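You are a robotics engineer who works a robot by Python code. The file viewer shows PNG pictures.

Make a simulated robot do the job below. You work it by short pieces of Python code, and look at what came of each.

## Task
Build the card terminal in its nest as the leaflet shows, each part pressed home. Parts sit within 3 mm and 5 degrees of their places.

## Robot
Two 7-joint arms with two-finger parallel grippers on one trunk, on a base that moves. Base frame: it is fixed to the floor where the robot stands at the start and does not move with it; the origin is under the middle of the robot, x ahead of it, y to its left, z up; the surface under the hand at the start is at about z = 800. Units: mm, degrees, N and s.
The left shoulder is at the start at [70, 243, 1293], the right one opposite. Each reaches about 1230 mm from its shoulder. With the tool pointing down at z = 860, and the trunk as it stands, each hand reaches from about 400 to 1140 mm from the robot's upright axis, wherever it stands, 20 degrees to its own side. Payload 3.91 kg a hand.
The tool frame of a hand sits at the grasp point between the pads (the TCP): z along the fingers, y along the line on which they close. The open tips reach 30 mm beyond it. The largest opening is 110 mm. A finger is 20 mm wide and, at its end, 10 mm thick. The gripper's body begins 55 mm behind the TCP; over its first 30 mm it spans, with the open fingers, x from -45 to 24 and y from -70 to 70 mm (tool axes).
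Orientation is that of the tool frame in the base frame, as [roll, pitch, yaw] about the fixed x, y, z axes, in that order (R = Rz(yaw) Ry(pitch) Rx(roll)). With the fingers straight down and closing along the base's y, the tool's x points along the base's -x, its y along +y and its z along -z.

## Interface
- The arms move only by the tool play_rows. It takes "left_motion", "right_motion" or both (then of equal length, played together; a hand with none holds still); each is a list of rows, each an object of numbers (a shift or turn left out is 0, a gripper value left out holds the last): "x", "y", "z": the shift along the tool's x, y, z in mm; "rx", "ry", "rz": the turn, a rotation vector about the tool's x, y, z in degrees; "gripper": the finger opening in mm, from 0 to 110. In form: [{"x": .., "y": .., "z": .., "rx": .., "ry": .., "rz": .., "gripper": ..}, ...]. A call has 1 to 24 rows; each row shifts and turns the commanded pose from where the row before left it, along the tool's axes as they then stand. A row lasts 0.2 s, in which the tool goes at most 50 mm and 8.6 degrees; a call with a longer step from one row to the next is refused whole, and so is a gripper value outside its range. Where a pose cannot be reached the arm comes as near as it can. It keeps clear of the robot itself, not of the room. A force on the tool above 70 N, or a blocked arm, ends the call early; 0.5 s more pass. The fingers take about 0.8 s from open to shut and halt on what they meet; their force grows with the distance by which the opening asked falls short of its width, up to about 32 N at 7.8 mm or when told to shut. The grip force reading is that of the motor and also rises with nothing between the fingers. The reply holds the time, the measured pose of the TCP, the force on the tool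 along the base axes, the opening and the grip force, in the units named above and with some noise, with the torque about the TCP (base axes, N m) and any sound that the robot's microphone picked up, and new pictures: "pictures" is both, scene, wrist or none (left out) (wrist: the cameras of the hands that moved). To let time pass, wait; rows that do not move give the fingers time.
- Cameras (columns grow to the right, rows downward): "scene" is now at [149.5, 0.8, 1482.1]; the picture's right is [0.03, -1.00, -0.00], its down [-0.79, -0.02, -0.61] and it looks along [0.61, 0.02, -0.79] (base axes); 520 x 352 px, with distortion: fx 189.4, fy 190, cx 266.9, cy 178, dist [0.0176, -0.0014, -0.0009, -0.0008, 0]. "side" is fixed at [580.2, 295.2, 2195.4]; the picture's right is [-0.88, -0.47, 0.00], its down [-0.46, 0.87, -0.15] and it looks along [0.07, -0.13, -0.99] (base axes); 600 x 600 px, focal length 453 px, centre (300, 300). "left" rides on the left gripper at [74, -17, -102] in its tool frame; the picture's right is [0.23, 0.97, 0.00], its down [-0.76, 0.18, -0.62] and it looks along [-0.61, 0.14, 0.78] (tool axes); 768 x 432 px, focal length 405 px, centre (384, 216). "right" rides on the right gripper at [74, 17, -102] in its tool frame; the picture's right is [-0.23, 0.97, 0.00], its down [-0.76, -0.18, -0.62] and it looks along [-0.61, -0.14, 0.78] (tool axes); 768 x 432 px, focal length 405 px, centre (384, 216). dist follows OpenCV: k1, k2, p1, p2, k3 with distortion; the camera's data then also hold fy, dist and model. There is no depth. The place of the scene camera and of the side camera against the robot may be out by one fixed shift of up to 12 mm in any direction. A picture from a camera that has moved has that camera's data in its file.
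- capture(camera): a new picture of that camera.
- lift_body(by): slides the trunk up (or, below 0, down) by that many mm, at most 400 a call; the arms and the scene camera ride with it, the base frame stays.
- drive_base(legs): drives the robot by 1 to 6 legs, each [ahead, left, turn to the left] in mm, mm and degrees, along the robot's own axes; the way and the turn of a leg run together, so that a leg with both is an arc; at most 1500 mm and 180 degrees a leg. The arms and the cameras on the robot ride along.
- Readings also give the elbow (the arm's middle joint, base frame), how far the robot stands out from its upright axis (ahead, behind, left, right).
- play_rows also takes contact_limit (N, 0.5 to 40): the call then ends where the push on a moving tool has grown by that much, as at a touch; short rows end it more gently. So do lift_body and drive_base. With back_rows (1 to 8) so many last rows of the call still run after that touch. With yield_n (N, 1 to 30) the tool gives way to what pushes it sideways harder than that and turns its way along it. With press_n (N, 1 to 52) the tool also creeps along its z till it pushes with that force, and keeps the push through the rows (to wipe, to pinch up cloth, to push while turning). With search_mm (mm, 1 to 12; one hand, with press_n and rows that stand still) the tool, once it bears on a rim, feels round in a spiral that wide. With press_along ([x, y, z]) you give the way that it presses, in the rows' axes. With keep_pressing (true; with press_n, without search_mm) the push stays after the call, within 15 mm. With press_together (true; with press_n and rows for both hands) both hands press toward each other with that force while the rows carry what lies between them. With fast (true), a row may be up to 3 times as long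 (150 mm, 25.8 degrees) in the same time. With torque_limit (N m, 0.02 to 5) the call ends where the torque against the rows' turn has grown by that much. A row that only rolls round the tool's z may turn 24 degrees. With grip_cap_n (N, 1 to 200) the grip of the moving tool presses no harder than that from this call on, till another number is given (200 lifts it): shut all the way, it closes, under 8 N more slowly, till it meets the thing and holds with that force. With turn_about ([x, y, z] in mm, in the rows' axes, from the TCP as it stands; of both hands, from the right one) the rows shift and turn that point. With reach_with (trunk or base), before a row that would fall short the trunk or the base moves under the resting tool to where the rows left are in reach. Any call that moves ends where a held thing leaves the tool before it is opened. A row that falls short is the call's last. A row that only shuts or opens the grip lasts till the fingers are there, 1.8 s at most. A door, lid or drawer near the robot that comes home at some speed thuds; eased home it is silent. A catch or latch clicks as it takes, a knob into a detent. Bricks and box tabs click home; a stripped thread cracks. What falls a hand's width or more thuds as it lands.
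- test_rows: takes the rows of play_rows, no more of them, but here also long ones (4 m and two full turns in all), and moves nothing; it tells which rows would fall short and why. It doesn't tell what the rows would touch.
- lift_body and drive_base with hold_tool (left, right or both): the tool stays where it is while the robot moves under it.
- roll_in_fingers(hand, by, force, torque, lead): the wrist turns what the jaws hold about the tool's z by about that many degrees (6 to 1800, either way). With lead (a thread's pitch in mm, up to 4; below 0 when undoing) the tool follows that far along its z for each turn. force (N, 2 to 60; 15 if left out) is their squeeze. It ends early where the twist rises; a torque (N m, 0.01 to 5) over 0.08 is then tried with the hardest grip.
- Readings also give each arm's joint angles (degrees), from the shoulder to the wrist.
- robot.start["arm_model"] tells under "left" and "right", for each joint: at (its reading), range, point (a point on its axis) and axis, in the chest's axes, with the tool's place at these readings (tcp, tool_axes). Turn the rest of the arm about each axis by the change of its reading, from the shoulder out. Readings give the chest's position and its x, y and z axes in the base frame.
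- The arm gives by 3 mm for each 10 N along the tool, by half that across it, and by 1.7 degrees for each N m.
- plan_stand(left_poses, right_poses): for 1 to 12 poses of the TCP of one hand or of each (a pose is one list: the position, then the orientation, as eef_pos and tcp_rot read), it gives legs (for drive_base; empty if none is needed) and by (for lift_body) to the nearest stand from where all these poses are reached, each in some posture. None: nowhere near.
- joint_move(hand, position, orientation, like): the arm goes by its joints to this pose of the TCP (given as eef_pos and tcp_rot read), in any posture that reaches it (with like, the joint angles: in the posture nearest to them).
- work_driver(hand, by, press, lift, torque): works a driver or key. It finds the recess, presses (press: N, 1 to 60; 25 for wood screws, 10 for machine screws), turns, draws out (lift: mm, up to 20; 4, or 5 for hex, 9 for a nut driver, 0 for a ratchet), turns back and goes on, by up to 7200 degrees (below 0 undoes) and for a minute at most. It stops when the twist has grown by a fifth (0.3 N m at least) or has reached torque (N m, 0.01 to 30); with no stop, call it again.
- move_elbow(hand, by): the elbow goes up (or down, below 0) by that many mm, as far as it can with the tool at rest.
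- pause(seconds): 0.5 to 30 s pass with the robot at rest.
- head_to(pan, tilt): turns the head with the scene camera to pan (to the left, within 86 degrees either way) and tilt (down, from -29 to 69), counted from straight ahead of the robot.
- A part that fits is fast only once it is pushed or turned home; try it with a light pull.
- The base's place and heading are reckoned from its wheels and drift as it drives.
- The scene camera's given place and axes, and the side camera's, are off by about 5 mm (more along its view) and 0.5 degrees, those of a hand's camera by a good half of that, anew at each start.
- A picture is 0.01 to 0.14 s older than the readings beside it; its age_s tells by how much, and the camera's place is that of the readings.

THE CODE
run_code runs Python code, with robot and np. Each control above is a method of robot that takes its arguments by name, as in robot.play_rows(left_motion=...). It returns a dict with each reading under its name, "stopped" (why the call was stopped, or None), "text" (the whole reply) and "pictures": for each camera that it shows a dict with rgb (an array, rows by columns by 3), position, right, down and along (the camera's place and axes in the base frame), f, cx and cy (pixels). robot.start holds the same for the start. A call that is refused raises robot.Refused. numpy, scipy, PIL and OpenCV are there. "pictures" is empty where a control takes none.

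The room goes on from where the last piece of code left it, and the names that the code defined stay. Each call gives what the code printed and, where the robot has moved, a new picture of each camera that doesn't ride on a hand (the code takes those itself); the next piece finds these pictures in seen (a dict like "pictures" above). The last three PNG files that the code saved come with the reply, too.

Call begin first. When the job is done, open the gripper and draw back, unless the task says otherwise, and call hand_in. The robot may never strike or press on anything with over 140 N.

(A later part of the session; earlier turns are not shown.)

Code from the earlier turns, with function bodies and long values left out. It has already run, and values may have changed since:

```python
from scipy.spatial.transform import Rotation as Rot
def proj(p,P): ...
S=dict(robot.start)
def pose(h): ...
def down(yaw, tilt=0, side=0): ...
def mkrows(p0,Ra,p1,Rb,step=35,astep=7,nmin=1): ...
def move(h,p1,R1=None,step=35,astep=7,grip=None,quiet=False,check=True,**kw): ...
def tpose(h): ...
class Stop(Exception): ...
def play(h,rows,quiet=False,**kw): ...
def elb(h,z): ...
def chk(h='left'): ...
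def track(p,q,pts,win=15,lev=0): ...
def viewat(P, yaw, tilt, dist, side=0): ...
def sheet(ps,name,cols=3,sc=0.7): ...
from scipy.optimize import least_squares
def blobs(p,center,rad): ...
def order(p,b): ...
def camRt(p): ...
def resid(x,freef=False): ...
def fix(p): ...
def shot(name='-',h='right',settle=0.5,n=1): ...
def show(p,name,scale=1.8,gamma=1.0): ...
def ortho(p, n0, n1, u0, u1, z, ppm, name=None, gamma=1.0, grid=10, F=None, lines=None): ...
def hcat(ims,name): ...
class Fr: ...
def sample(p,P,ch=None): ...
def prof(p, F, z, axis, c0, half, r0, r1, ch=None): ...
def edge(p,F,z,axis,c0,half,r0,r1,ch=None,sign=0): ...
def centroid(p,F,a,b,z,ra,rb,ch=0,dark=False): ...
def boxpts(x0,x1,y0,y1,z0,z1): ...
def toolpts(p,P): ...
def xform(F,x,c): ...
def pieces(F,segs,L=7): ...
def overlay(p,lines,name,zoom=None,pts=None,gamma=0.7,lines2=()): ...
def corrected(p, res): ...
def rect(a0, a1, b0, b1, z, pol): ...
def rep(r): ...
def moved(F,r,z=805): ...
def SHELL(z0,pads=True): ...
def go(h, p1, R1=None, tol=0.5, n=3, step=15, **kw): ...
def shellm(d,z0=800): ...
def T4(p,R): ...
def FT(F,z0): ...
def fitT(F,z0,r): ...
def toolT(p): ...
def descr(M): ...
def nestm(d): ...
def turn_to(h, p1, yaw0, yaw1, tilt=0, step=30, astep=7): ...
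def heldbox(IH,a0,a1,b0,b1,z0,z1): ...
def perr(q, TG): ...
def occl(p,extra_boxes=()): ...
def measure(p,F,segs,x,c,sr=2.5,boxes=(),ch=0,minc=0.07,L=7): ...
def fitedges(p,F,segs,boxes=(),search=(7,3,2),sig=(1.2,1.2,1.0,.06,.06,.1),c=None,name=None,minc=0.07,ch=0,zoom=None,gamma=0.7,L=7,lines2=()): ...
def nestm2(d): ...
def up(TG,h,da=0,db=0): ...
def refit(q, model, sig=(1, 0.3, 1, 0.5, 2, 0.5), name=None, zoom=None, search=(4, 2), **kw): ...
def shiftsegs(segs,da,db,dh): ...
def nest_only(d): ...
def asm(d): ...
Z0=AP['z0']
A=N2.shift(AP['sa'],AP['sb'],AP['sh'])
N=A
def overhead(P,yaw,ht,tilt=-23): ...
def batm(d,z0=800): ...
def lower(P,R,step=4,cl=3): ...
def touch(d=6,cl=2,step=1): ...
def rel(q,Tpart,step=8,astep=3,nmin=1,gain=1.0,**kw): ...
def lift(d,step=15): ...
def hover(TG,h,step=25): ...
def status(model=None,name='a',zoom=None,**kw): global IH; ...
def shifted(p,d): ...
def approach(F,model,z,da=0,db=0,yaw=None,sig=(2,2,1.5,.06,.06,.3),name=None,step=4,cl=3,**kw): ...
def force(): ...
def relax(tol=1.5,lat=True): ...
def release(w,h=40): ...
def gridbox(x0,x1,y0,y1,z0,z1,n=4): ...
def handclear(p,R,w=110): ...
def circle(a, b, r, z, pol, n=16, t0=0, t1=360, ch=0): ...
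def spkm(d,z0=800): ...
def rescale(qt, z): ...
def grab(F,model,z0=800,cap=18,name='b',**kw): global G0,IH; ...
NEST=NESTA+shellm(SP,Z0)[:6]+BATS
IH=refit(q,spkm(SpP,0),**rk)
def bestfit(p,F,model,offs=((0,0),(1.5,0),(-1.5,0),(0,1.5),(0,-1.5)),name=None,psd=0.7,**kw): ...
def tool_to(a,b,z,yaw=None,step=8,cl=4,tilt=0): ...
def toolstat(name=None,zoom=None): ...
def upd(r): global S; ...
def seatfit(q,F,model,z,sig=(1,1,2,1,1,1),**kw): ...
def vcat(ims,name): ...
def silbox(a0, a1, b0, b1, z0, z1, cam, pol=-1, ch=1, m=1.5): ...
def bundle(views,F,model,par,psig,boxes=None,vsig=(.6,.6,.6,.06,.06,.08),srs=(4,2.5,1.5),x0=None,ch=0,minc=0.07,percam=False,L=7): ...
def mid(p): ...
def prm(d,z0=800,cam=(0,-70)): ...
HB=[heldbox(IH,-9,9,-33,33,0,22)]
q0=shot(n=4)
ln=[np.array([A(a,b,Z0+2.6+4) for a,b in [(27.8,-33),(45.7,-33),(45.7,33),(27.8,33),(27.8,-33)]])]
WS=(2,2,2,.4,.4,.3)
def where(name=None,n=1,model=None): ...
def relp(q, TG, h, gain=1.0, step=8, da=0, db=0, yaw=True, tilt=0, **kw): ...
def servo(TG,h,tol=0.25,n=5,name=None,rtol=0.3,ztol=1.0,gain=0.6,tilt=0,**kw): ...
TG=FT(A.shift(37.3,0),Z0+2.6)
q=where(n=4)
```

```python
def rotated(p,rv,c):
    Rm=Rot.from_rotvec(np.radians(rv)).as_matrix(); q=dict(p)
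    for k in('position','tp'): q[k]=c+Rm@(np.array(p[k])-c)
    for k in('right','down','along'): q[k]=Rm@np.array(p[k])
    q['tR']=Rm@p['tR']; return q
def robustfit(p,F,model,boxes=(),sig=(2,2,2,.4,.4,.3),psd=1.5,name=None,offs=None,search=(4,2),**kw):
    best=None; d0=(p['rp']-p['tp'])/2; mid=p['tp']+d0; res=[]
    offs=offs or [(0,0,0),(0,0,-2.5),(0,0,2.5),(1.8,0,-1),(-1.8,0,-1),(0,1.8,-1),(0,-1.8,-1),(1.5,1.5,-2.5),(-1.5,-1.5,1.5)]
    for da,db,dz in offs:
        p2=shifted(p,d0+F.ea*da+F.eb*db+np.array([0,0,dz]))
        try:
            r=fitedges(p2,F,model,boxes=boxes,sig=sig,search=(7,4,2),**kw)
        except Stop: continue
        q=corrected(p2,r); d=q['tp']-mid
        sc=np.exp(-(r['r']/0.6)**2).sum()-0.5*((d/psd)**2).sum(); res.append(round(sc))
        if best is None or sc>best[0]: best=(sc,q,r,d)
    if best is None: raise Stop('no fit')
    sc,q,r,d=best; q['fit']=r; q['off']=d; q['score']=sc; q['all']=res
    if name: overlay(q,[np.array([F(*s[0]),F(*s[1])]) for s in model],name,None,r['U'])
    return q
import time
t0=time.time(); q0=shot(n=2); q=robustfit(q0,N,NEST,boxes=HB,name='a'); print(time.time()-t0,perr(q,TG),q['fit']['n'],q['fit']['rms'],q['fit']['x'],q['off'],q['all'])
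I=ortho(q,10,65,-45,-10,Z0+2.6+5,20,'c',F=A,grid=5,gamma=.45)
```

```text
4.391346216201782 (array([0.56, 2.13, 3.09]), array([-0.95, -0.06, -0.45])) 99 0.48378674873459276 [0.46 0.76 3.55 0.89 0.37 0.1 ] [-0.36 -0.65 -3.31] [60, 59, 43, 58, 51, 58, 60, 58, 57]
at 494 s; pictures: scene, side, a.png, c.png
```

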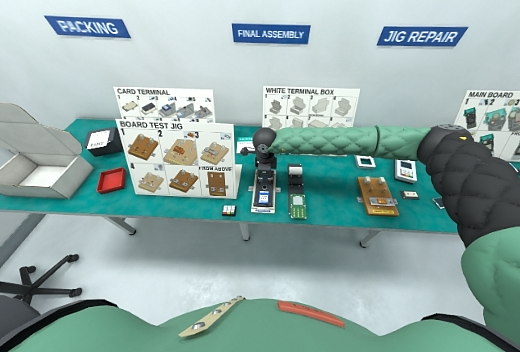

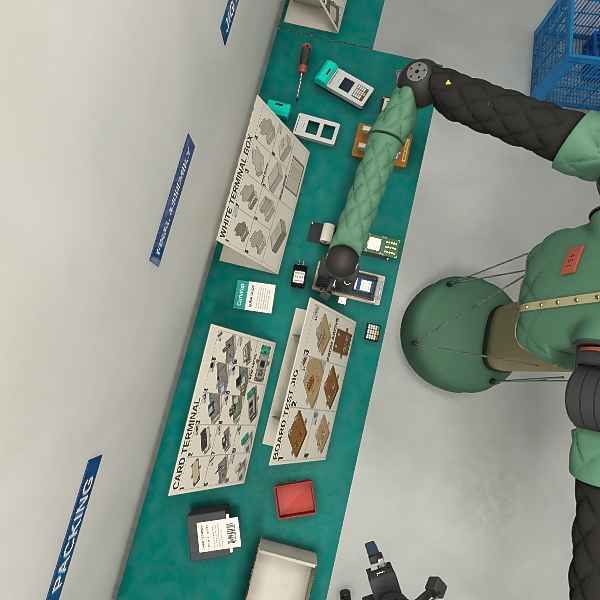

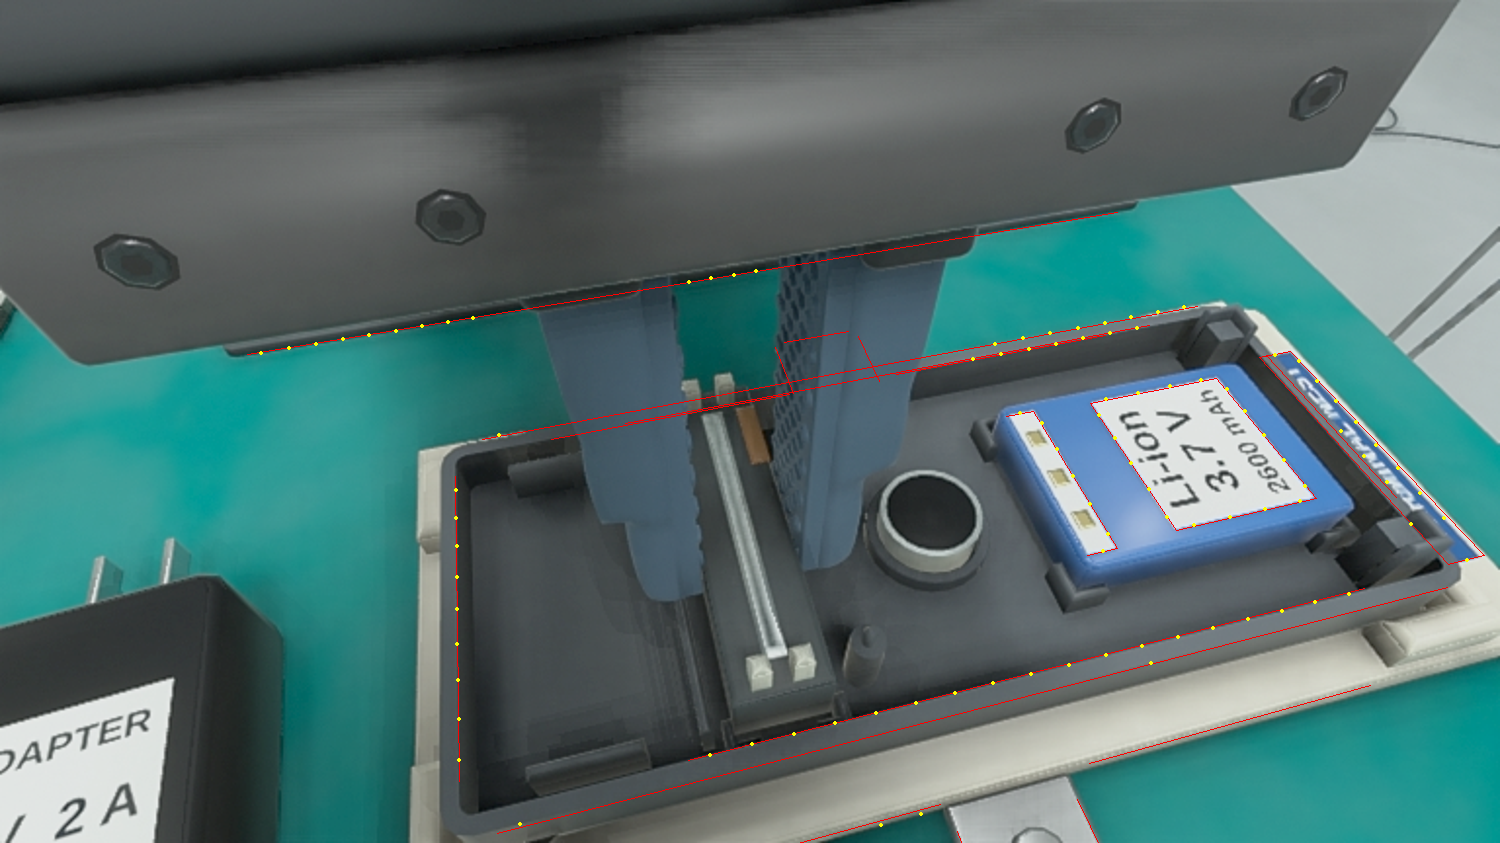

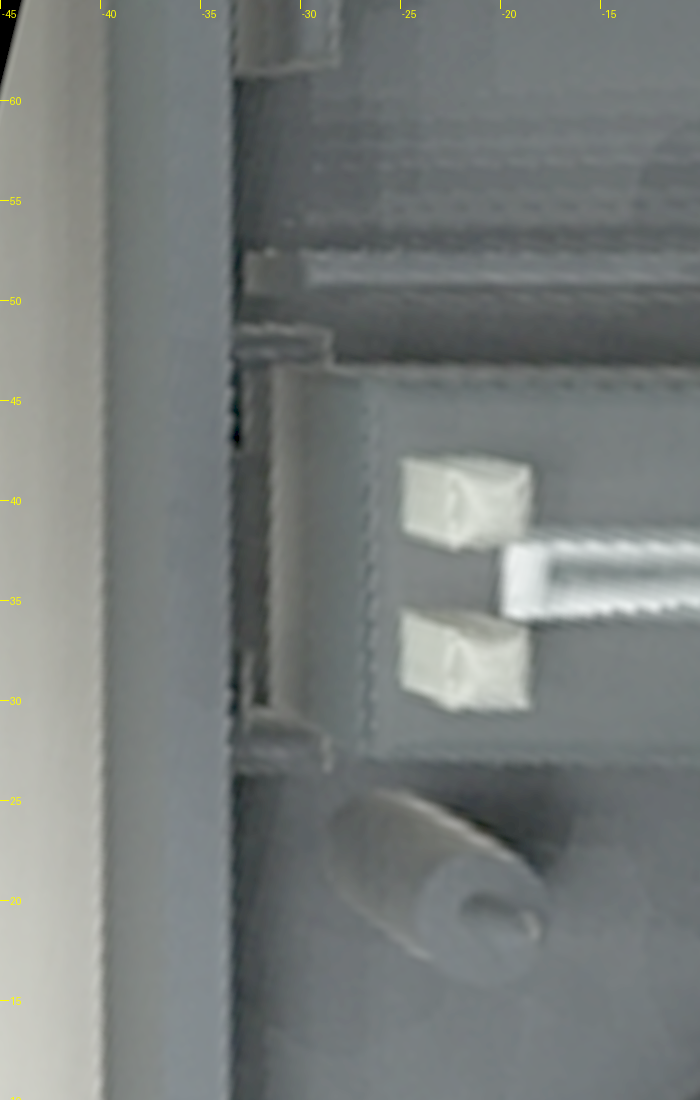

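```python
r=q['fit']; 
# collect measurements at the good solution
M=measure(q,N,NEST,np.zeros(6),q['position'],2,HB); k=M[:,0].astype(int)
Aa=np.array([s[0] for s in NEST],float);Bb=np.array([s[1] for s in NEST],float); P=Aa[k]+(Bb[k]-Aa[k])*M[:,1:2]; U=M[:,2:4]; Nn=M[:,4:6]
pm=shifted(q0,(q0['rp']-q0['tp'])/2)
def fitx(sig,extra):
    def f(x):
        Q=P.copy(); Q[:,0]*=1+x[6]/100; Q[:,1]*=1+x[7]/100; Q[k>=25,2]+=x[8]; Q[(k>=19)&(k<25),2]+=x[9]
        W=np.array([N(*v) for v in Q]); p2=dict(pm); p2['f']=pm['f']*(1+x[10]/100)
        rr=((proj(p2,xform(N,x[:6],pm['tp'])(W))-U)*Nn).sum(1)/.4
        return np.r_[np.sign(rr)*np.sqrt(2*np.log1p(rr*rr/2)),x/np.r_[sig,extra]]
    x=np.zeros(11); 
    s=least_squares(f,x); rr=s.fun[:len(P)]; print(np.round(s.x,2),'cost %.1f'%s.cost)
e=1e-3
fitx([2,2,3,1,1,1],[e,e,e,e,e]); fitx([1,1,.7,.1,.1,.2],[2,e,e,e,e]); fitx([1,1,.7,.1,.1,.2],[2,2,e,e,e]); fitx([1,1,.7,.1,.1,.2],[e,e,2,2,e]); fitx([1,1,.7,.1,.1,.2],[e,e,e,e,3]); fitx([1,1,.7,.2,.2,.2],[1,1,1,1,1])
print(np.degrees(Rot.from_matrix(q0['tR']@q0['rR'].T).as_rotvec()), q0['tp']-q0['rp'])
```

```text
[ 0.34  0.58  3.39  0.95  0.34  0.12 -0.    0.    0.    0.   -0.  ] cost 58.0
[-0.09  0.32  1.82  0.27  0.3   0.17  1.1  -0.    0.    0.   -0.  ] cost 90.0
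[ 0.08  0.75  2.48  0.24  0.29  0.15  0.61 -0.51  0.    0.    0.  ] cost 89.2
[ 0.67  0.74  2.06  0.28  0.48 -0.04  0.   -0.    1.26  0.71  0.  ] cost 60.7
[ 0.44  0.33  2.54  0.62  0.4   0.13  0.   -0.    0.    0.    0.47] cost 104.6
[ 0.44 -0.03  0.63  0.18  0.47 -0.03  0.81  0.44  1.4   0.68  0.26] cost 43.5
[-0.19 -0.09 -0.  ] [0.68 0.46 1.59]
at 494 s; pictures: none, as the robot has not moved
```

```python
def where(name=None,n=1,model=None):
    return robustfit(shot(n=n),N,model or NEST,name=name,boxes=HB,offs=[(0,0,-2.5),(1,1,-1),(-1,-1,-1.5)],psd=2)
TG=FT(A.shift(37.3,0.9),Z0+2.6-2.7)
q=servo(TG,6.5,contact_limit=3,step=4,n=4,gain=.7)
q=where(n=4); print(perr(q,TG))
overlay(q,[],'b',(300,20,440,130),gamma=.5)
I=ortho(q,10,65,-45,-10,Z0+2.6+3,20,'c',F=A,grid=5,gamma=.45)
```

```text
servo [0.55 1.24 5.79] [-0.95 -0.08 -0.44] n 98 rms 0.45 F [-1.1, 0.3, 2.4]
  servo [0.52 0.43 6.34] [-0.98 -0.47  0.03] n 96 rms 0.48 F [0.4, 0.1, -0.6]
  servo [0.57 0.36 6.31] [-0.98 -0.46  0.01] n 97 rms 0.53 F [-0.9, 0.1, -0.5]
  servo [ 0.28 -0.36  7.64] [-0.96 -0.45  0.02] n 97 rms 0.49 F [-0.5, -0.5, 0.0]
  servo [-1.77  1.78  3.15] [-2.07 -0.26  0.06] n 108 rms 0.51 F [-0.5, 0.1, -0.8]
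(array([0.17, 0.48, 5.92]), array([-1.  , -0.47,  0.03]))
at 499 s; pictures: scene, side, b.png, c.png
```

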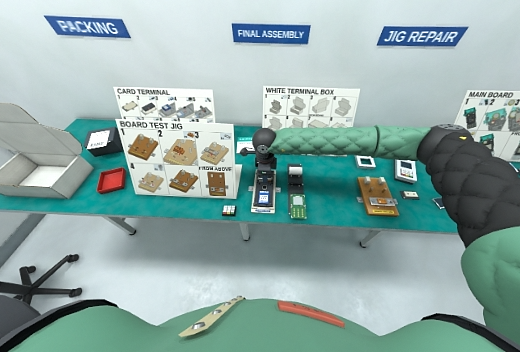

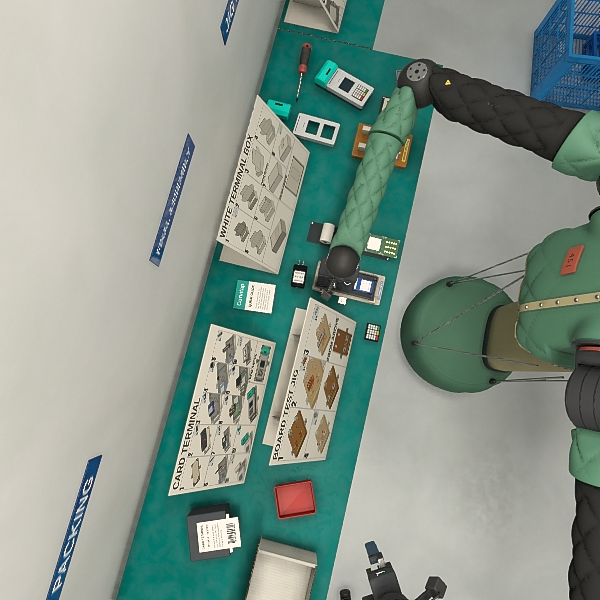

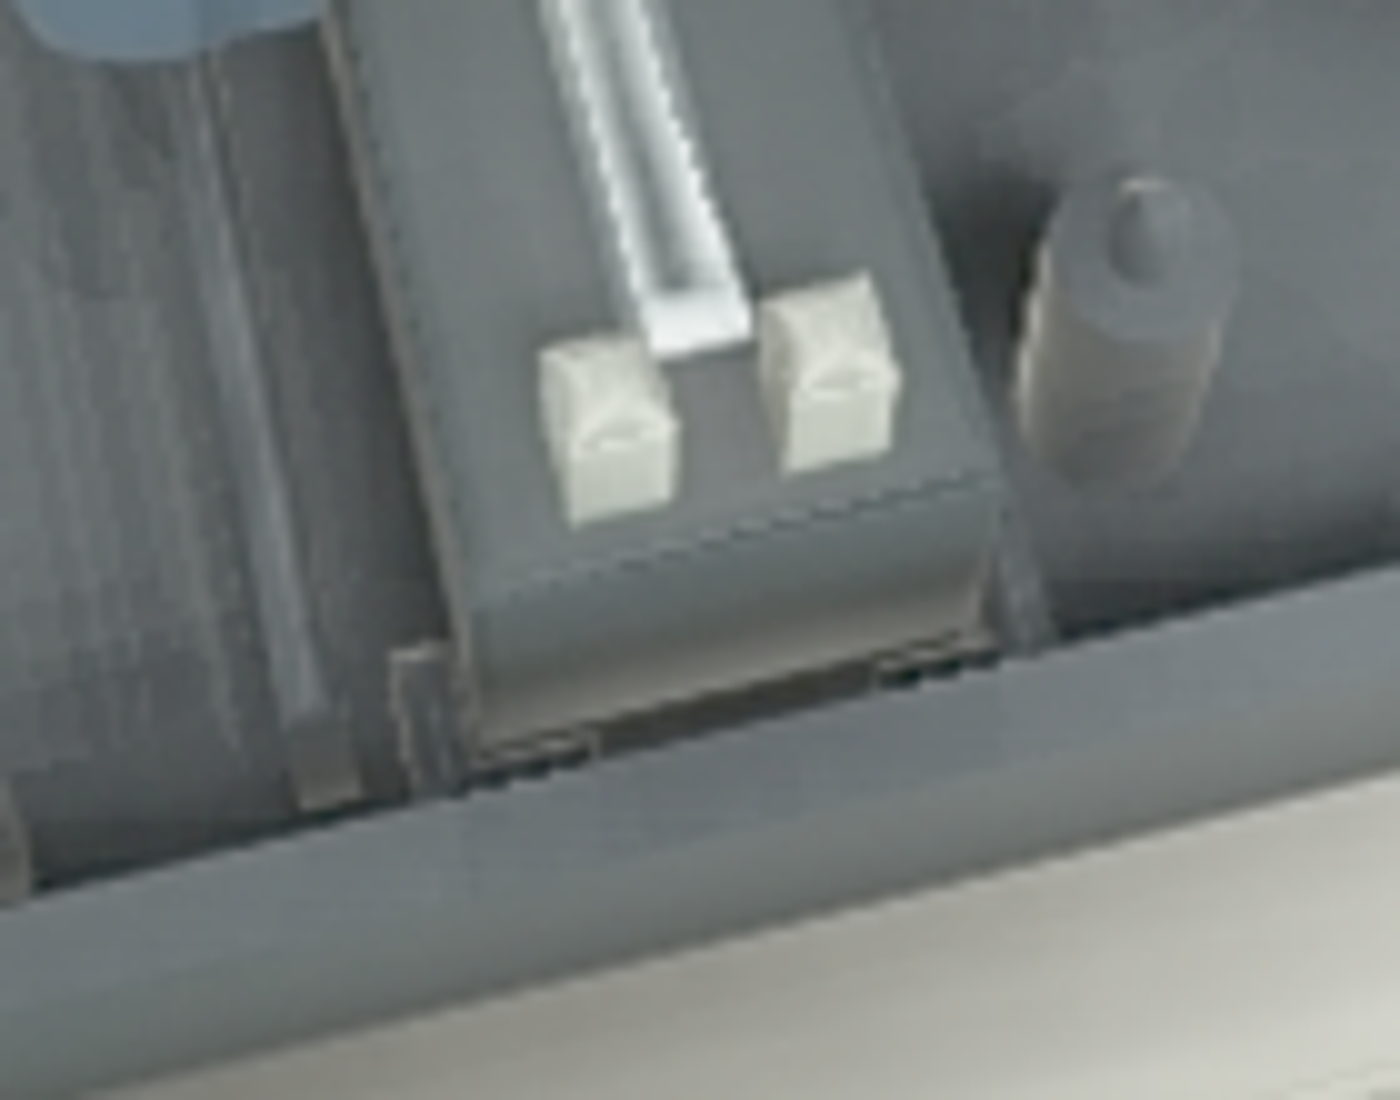

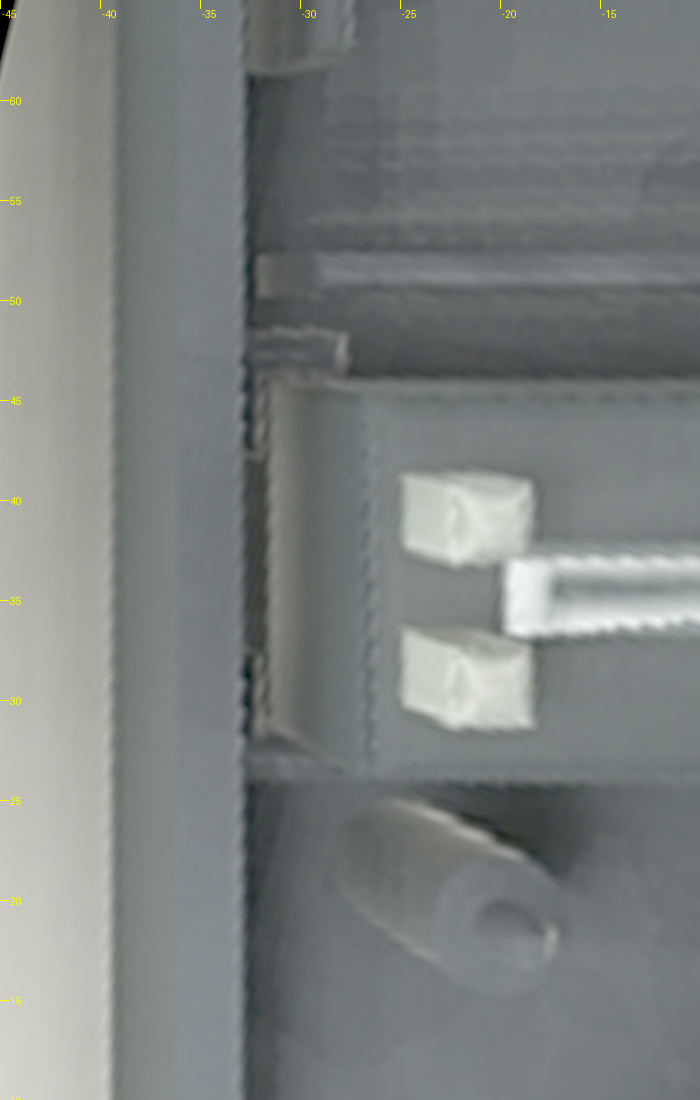

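```python
p0=pose('right')[0]
touch(9,4,1)
q=where(n=2); print(perr(q,TG),'dz read',pose('right')[0]-p0,S['right_ft_force'],S['right_moment'])
overlay(q,[],'b',(280,10,480,260),gamma=.5)
```

```text
>> stopped in row 8 (right hand): the force on the tool changed by as much as was asked; the commanded pose now lies on the row's line, as far along as the tool got
touch True F [-1.1, 0.6, 1.9]
(array([-1.92,  1.77, -1.9 ]), array([-1.09,  0.27, -0.04])) dz read [-1.1  0.3 -4.2] [-0.2, 1.1, 0.6] [0.02, 0.01, 0.03]
at 502 s; pictures: scene, side, b.png
```

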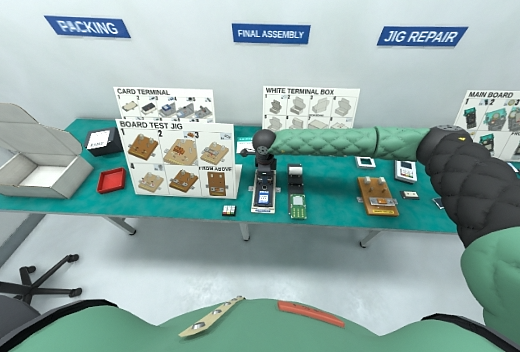

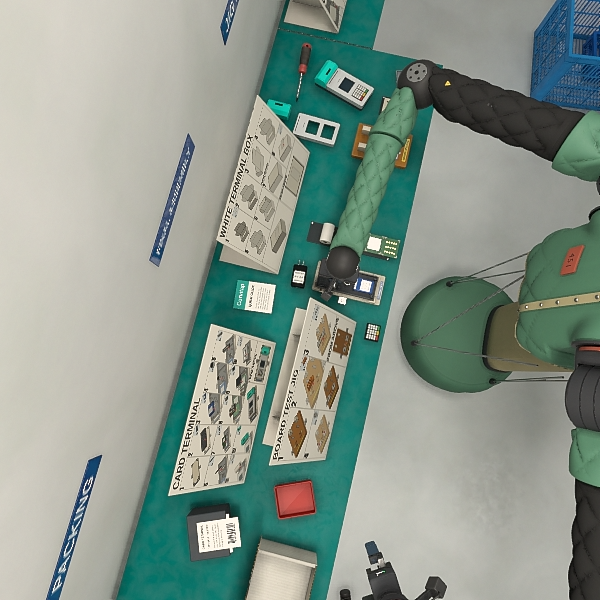

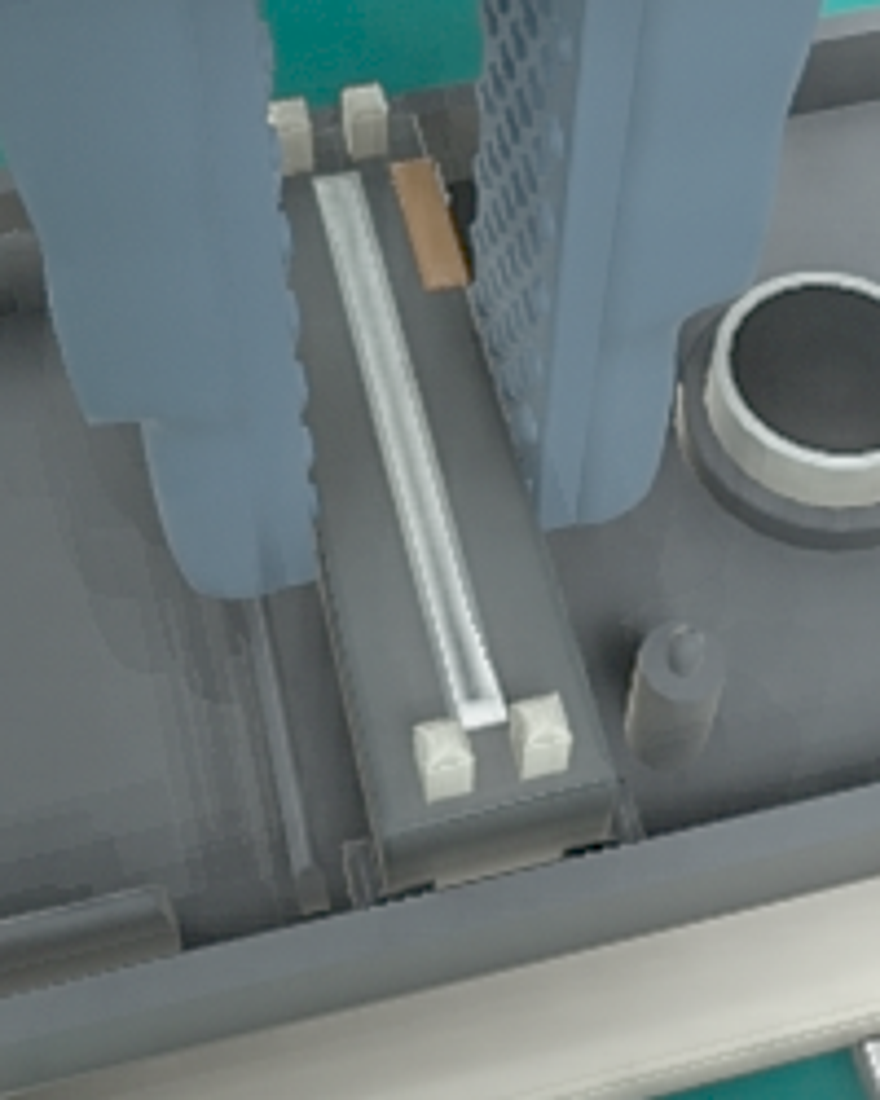

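```python
p1=pose('right')[0]
r=play('right',[dict(x=0)]*8,press_n=10); print(r['text'][-400:])
q0=shot(n=2); q=robustfit(q0,N,NEST,boxes=HB,name='a'); print(perr(q,TG),q['all'],'dz read',pose('right')[0]-p0)
overlay(q,[],'b',(280,10,480,260),gamma=.5)
```

```text
** t=503.5 heard: snap
  >> heard: snap
right t 503.5 pos [617.5, -10.0, 849.2] rot [179.6, 0.2, 104.1] F [-1.3, -0.6, 11.2] M [-0.01, 0.02, 0.03] w 16.1 gf 14.4 stop None

right_elbow: [646.5, -508.8, 1122.9]
right joints allow a turn about the tool's z of: [200.0, -170.0]
trunk travel left (down, up): [-736.0, 204.0]
robot x, y, heading: [5.4, -202.0, 14.8]
stands out: [697.0, 270.0, 857.0, 532.0]
chest position: [11.8, -195.5, 1289.8]
chest axes: [[0.9665, 0.2567, -0.0057], [-0.2567, 0.9665, -0.0038], [0.0046, 0.0052, 1.0]]
head pan, tilt: [1.5, 52.0]
heard: snap
(array([0.12, 0.51, 0.98]), array([-0.59, -0.31,  0.02])) [48, 48, 42, 48, 43, 48, 38, 47, 40] dz read [-0.9  0.6 -4.4]
at 504 s; pictures: scene, side, a.png, b.png
```

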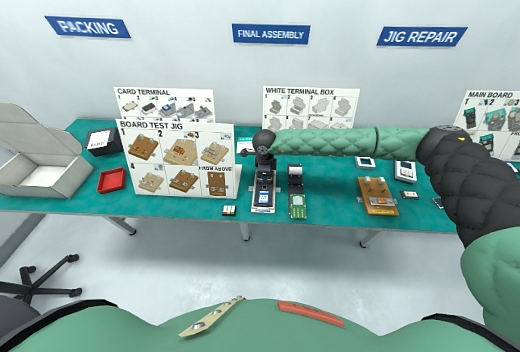

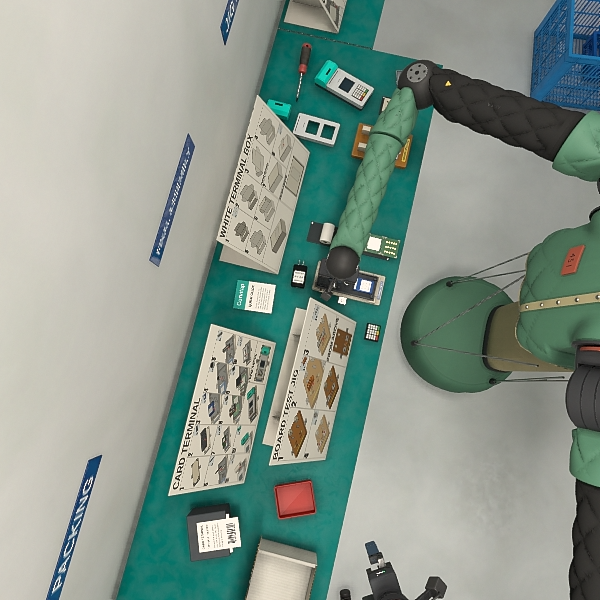

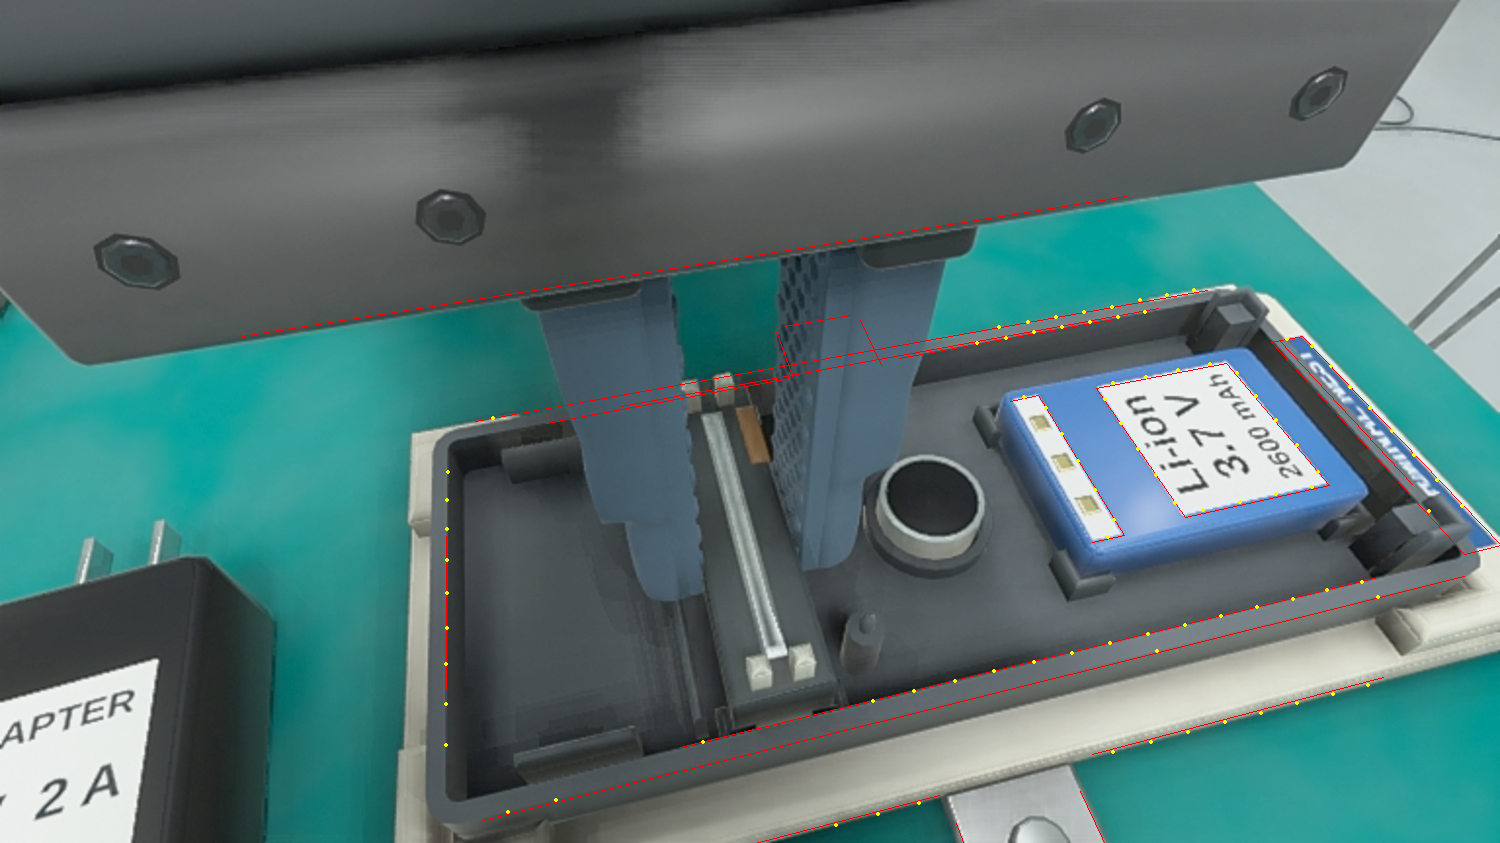

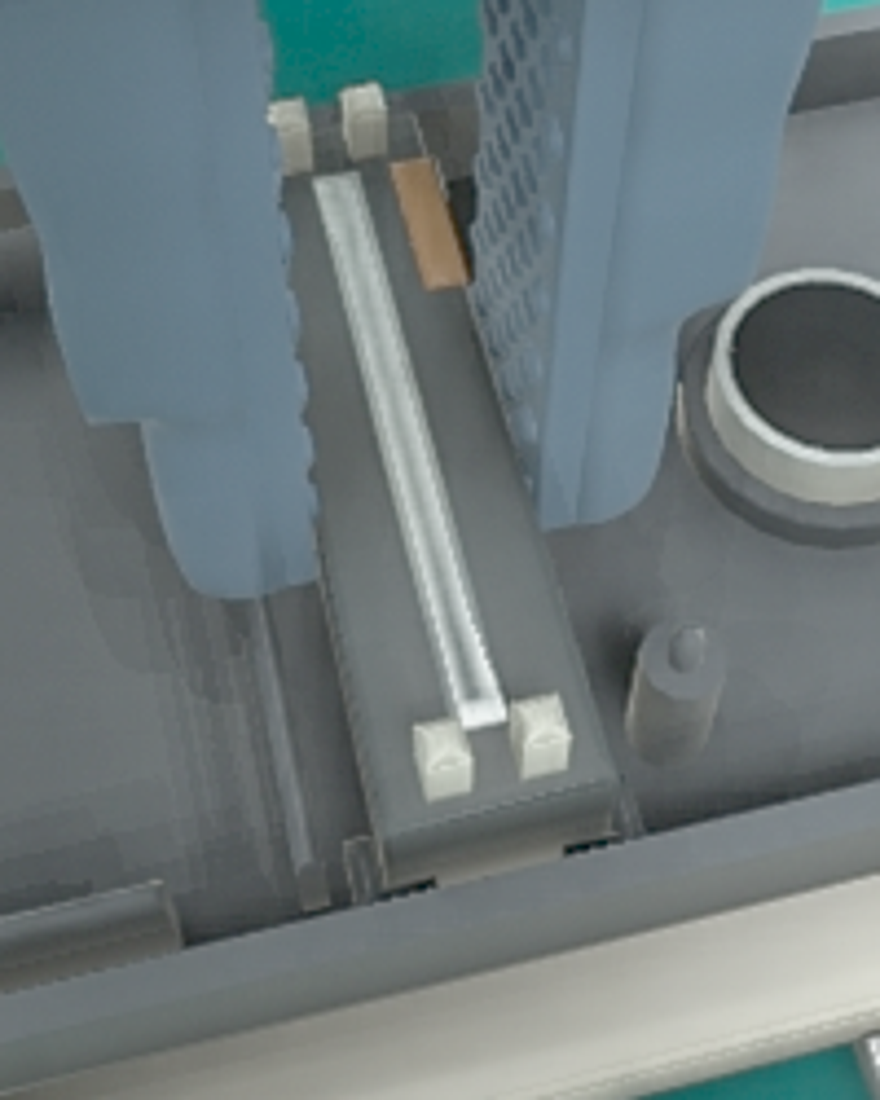

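```python
PRV=[q0]; IHP=IH.copy()
relax(); play('right',[dict(gripper=26)]); HB=[]
lift(12,4); PRV.append(shot(n=2)); lift(28,14); PRV.append(shot('a',n=2))
move('right',A(36,80,900),down(A.hd-90),step=20,quiet=True); RLV=[shot(n=2)]
move('right',A(33,142,875),down(A.hd-90),step=20,quiet=True); RLV.append(shot('b',n=3))
overlay(RLV[-1],[],'c',(280,40,480,260),gamma=.5)
```

```text
relax [-0.9  0.2  1. ] 1
right t 506.0 pos [617.9, -10.2, 849.1] rot [179.6, 0.3, 104.0] F [-0.3, -0.4, 1.2] M [0.03, -0.08, -0.01] w 26.2 gf 0.3 stop None
at 512 s; pictures: scene, side, a.png, b.png, c.png
```

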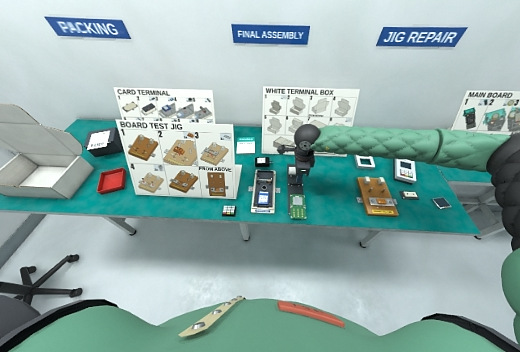

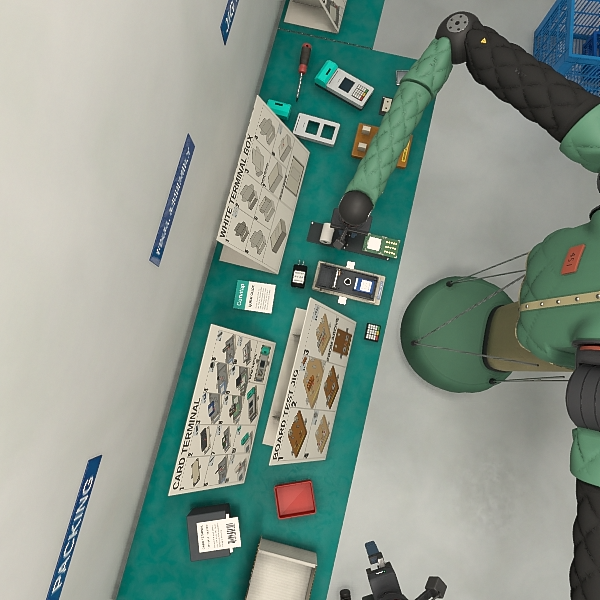

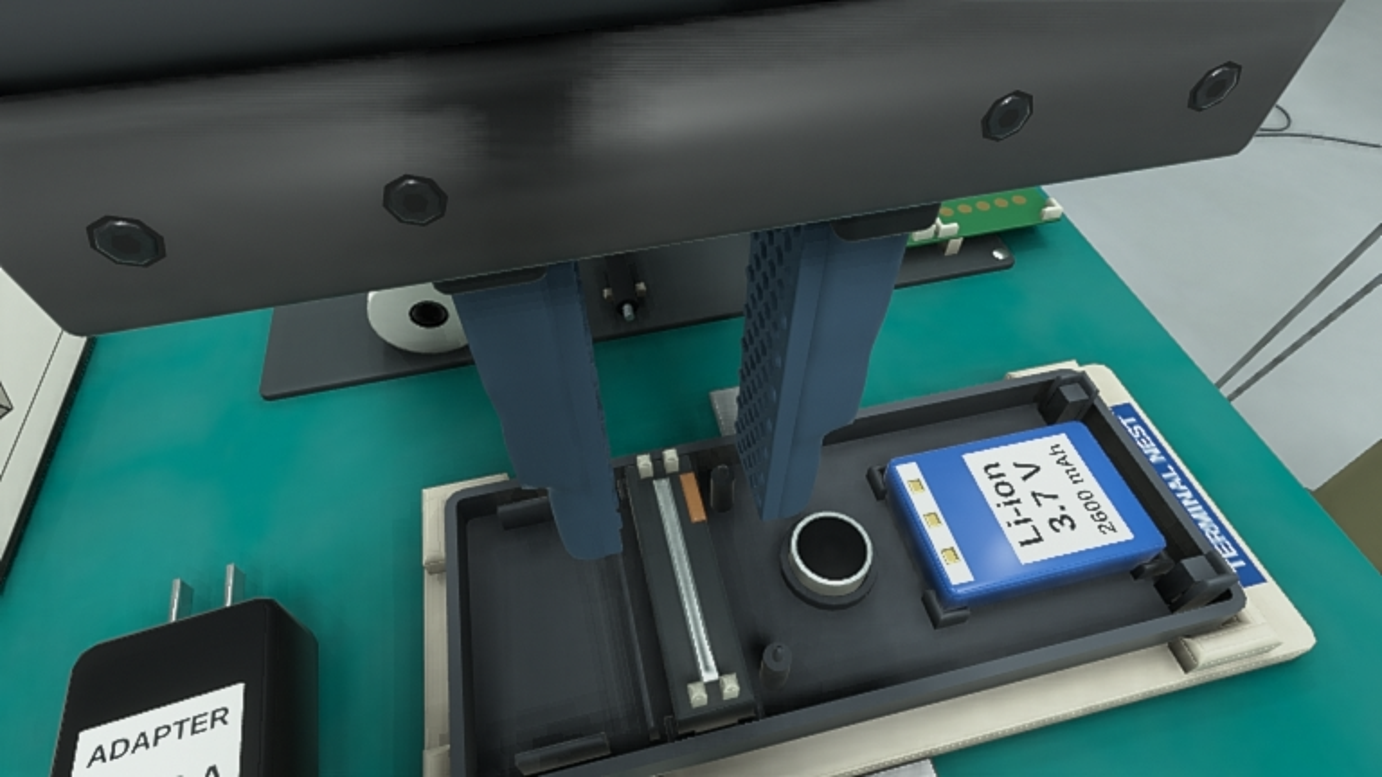

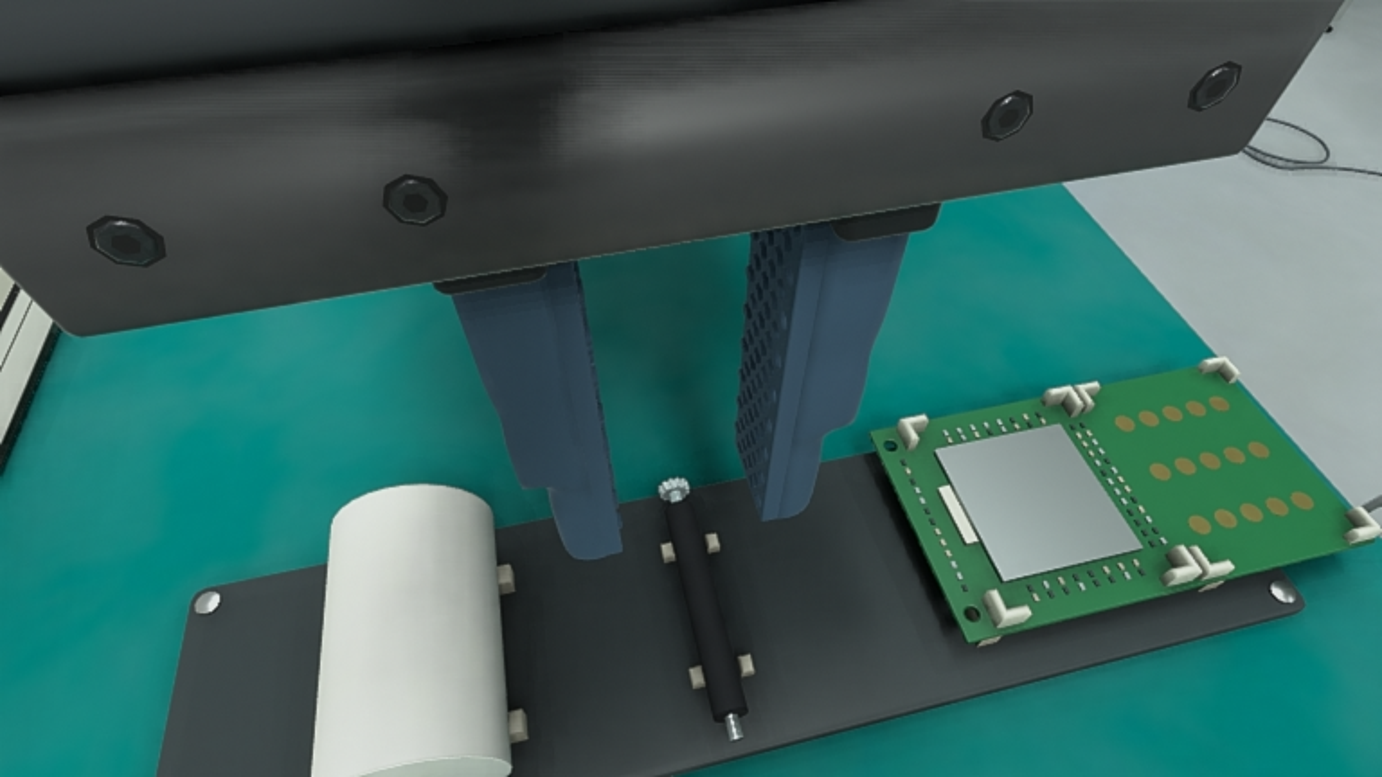

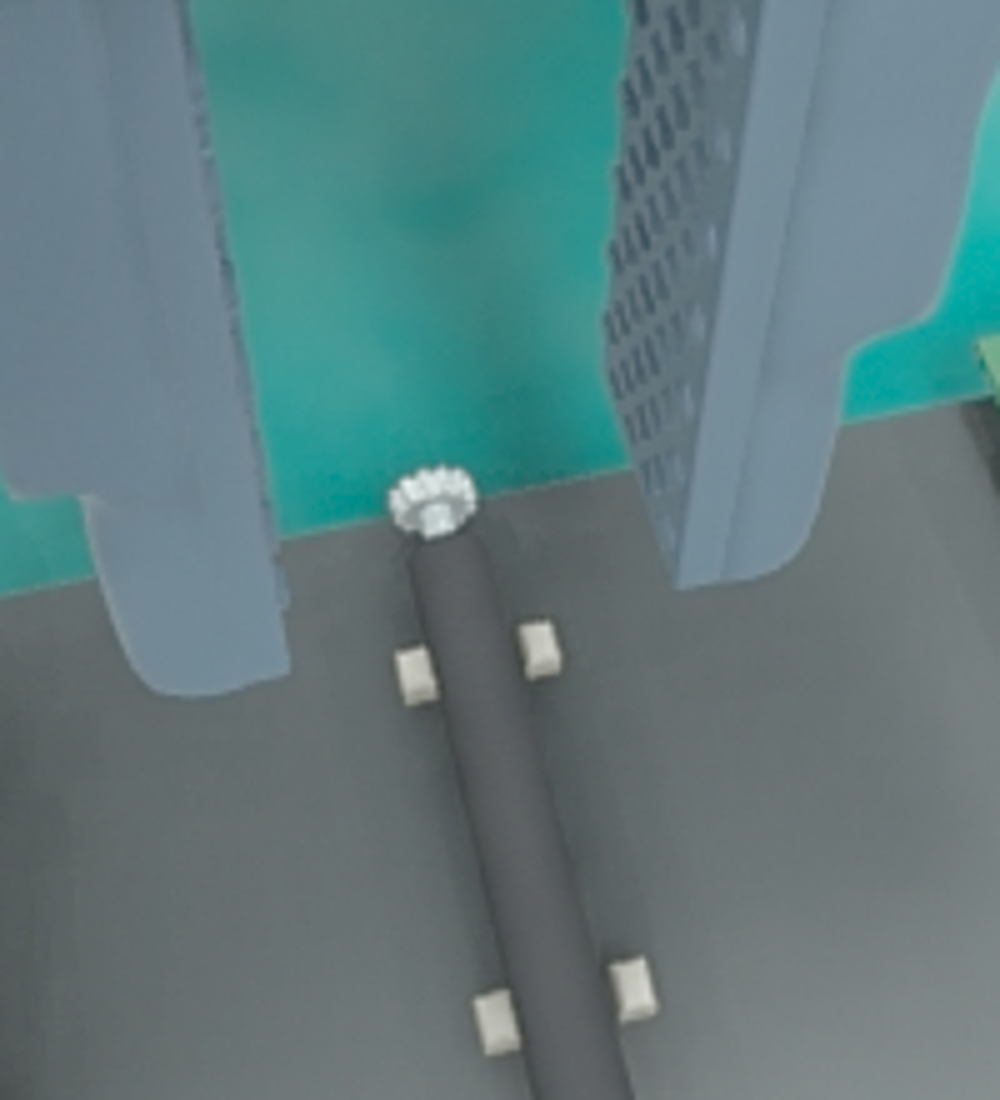

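```python
move('right',A(33,190,872),down(A.hd-90),step=20,quiet=True); RLV.append(shot('-',n=3))
turn_to('right',A(33,140,880),A.hd-90,A.hd); RLV.append(shot('-',n=3))
move('right',A(5,140,872),down(A.hd),step=20,quiet=True); RLV.append(shot('a',n=3))
RLm=[shifted(p,(p['rp']-p['tp'])/2) for p in RLV]
vcat([ortho(p,15,55,100,185,806,13,F=A,grid=5,gamma=.5) for p in (RLm[1],RLm[2])]).save('b.png')
vcat([ortho(p,15,55,100,185,806,13,F=A,grid=5,gamma=.5) for p in (RLm[3],RLm[4])]).save('c.png')
```

```text
turn_to [587.33 316.28 879.8 ] [78.6, 41.9, -101.6, 116.2, -107.0, 76.5, -101.9]
Traceback (most recent call last):
  File "code105", line 5, in <module>
    vcat([ortho(p,15,55,100,185,806,13,F=A,grid=5,gamma=.5) for p in (RLm[1],RLm[2])]).save('b.png')
    ~~~~^^^^^^^^^^^^^^^^^^^^^^^^^^^^^^^^^^^^^^^^^^^^^^^^^^^^^^^^^^^^^^^^^^^^^^^^^^^^^^
TypeError: vcat() missing 1 required positional argument: 'name'
at 519 s; pictures: scene, side, a.png
```

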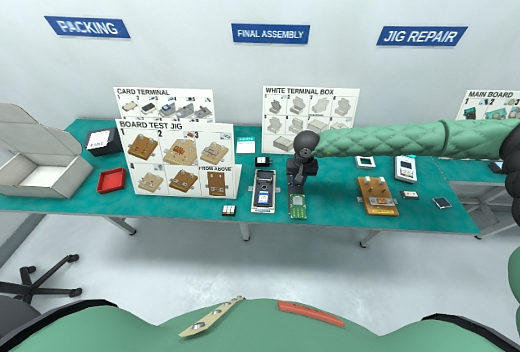

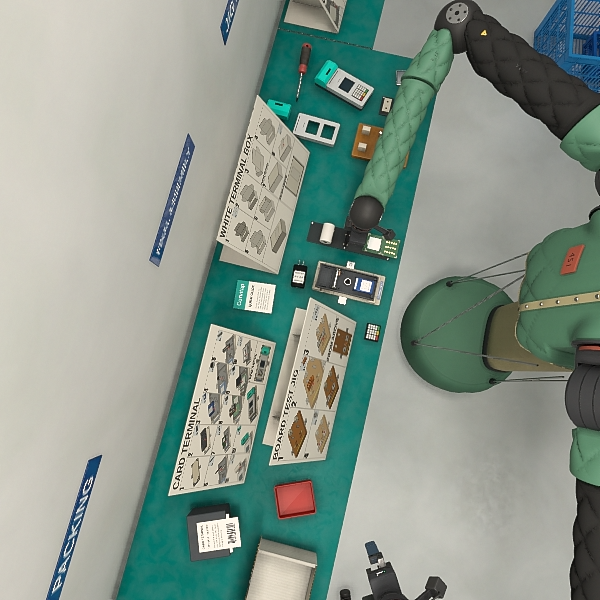

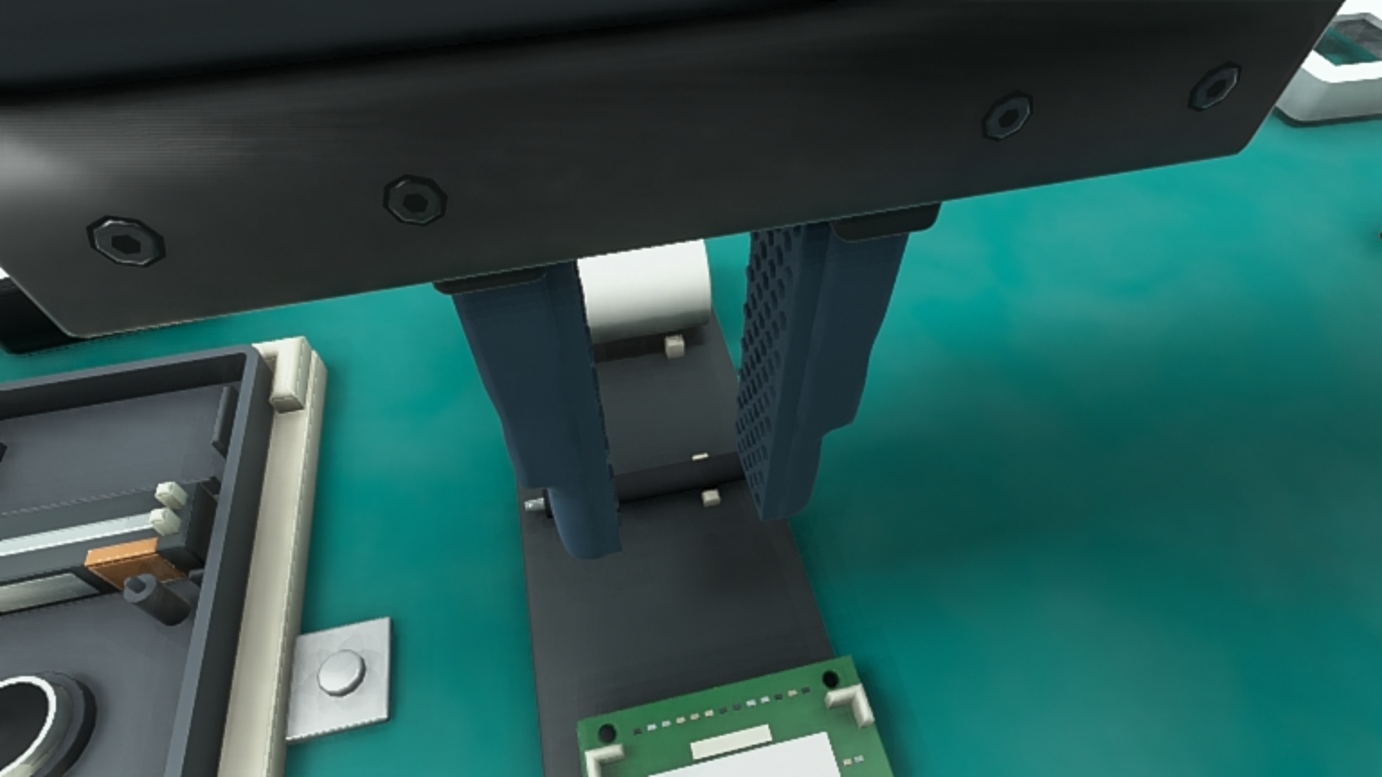

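```python
play('right',[dict(gripper=80)],quiet=True); RLV[4]=shot(n=3)
move('right',A(45,140,872),down(A.hd),step=20,quiet=True); RLV[3]=shot(n=3)
RLm=[shifted(p,(p['rp']-p['tp'])/2) for p in RLV]
vcat([ortho(p,15,55,100,185,806,13,F=A,grid=5,gamma=.5) for p in (RLm[1],RLm[2])],'b')
vcat([ortho(p,15,55,100,185,806,13,F=A,grid=5,gamma=.5) for p in (RLm[3],RLm[4])],'c')
move('right',A(45,10,875),down(A.hd),step=25,quiet=True); PRV.append(shot('a',n=3))
```

```text
at 524 s; pictures: scene, side, b.png, c.png, a.png
```

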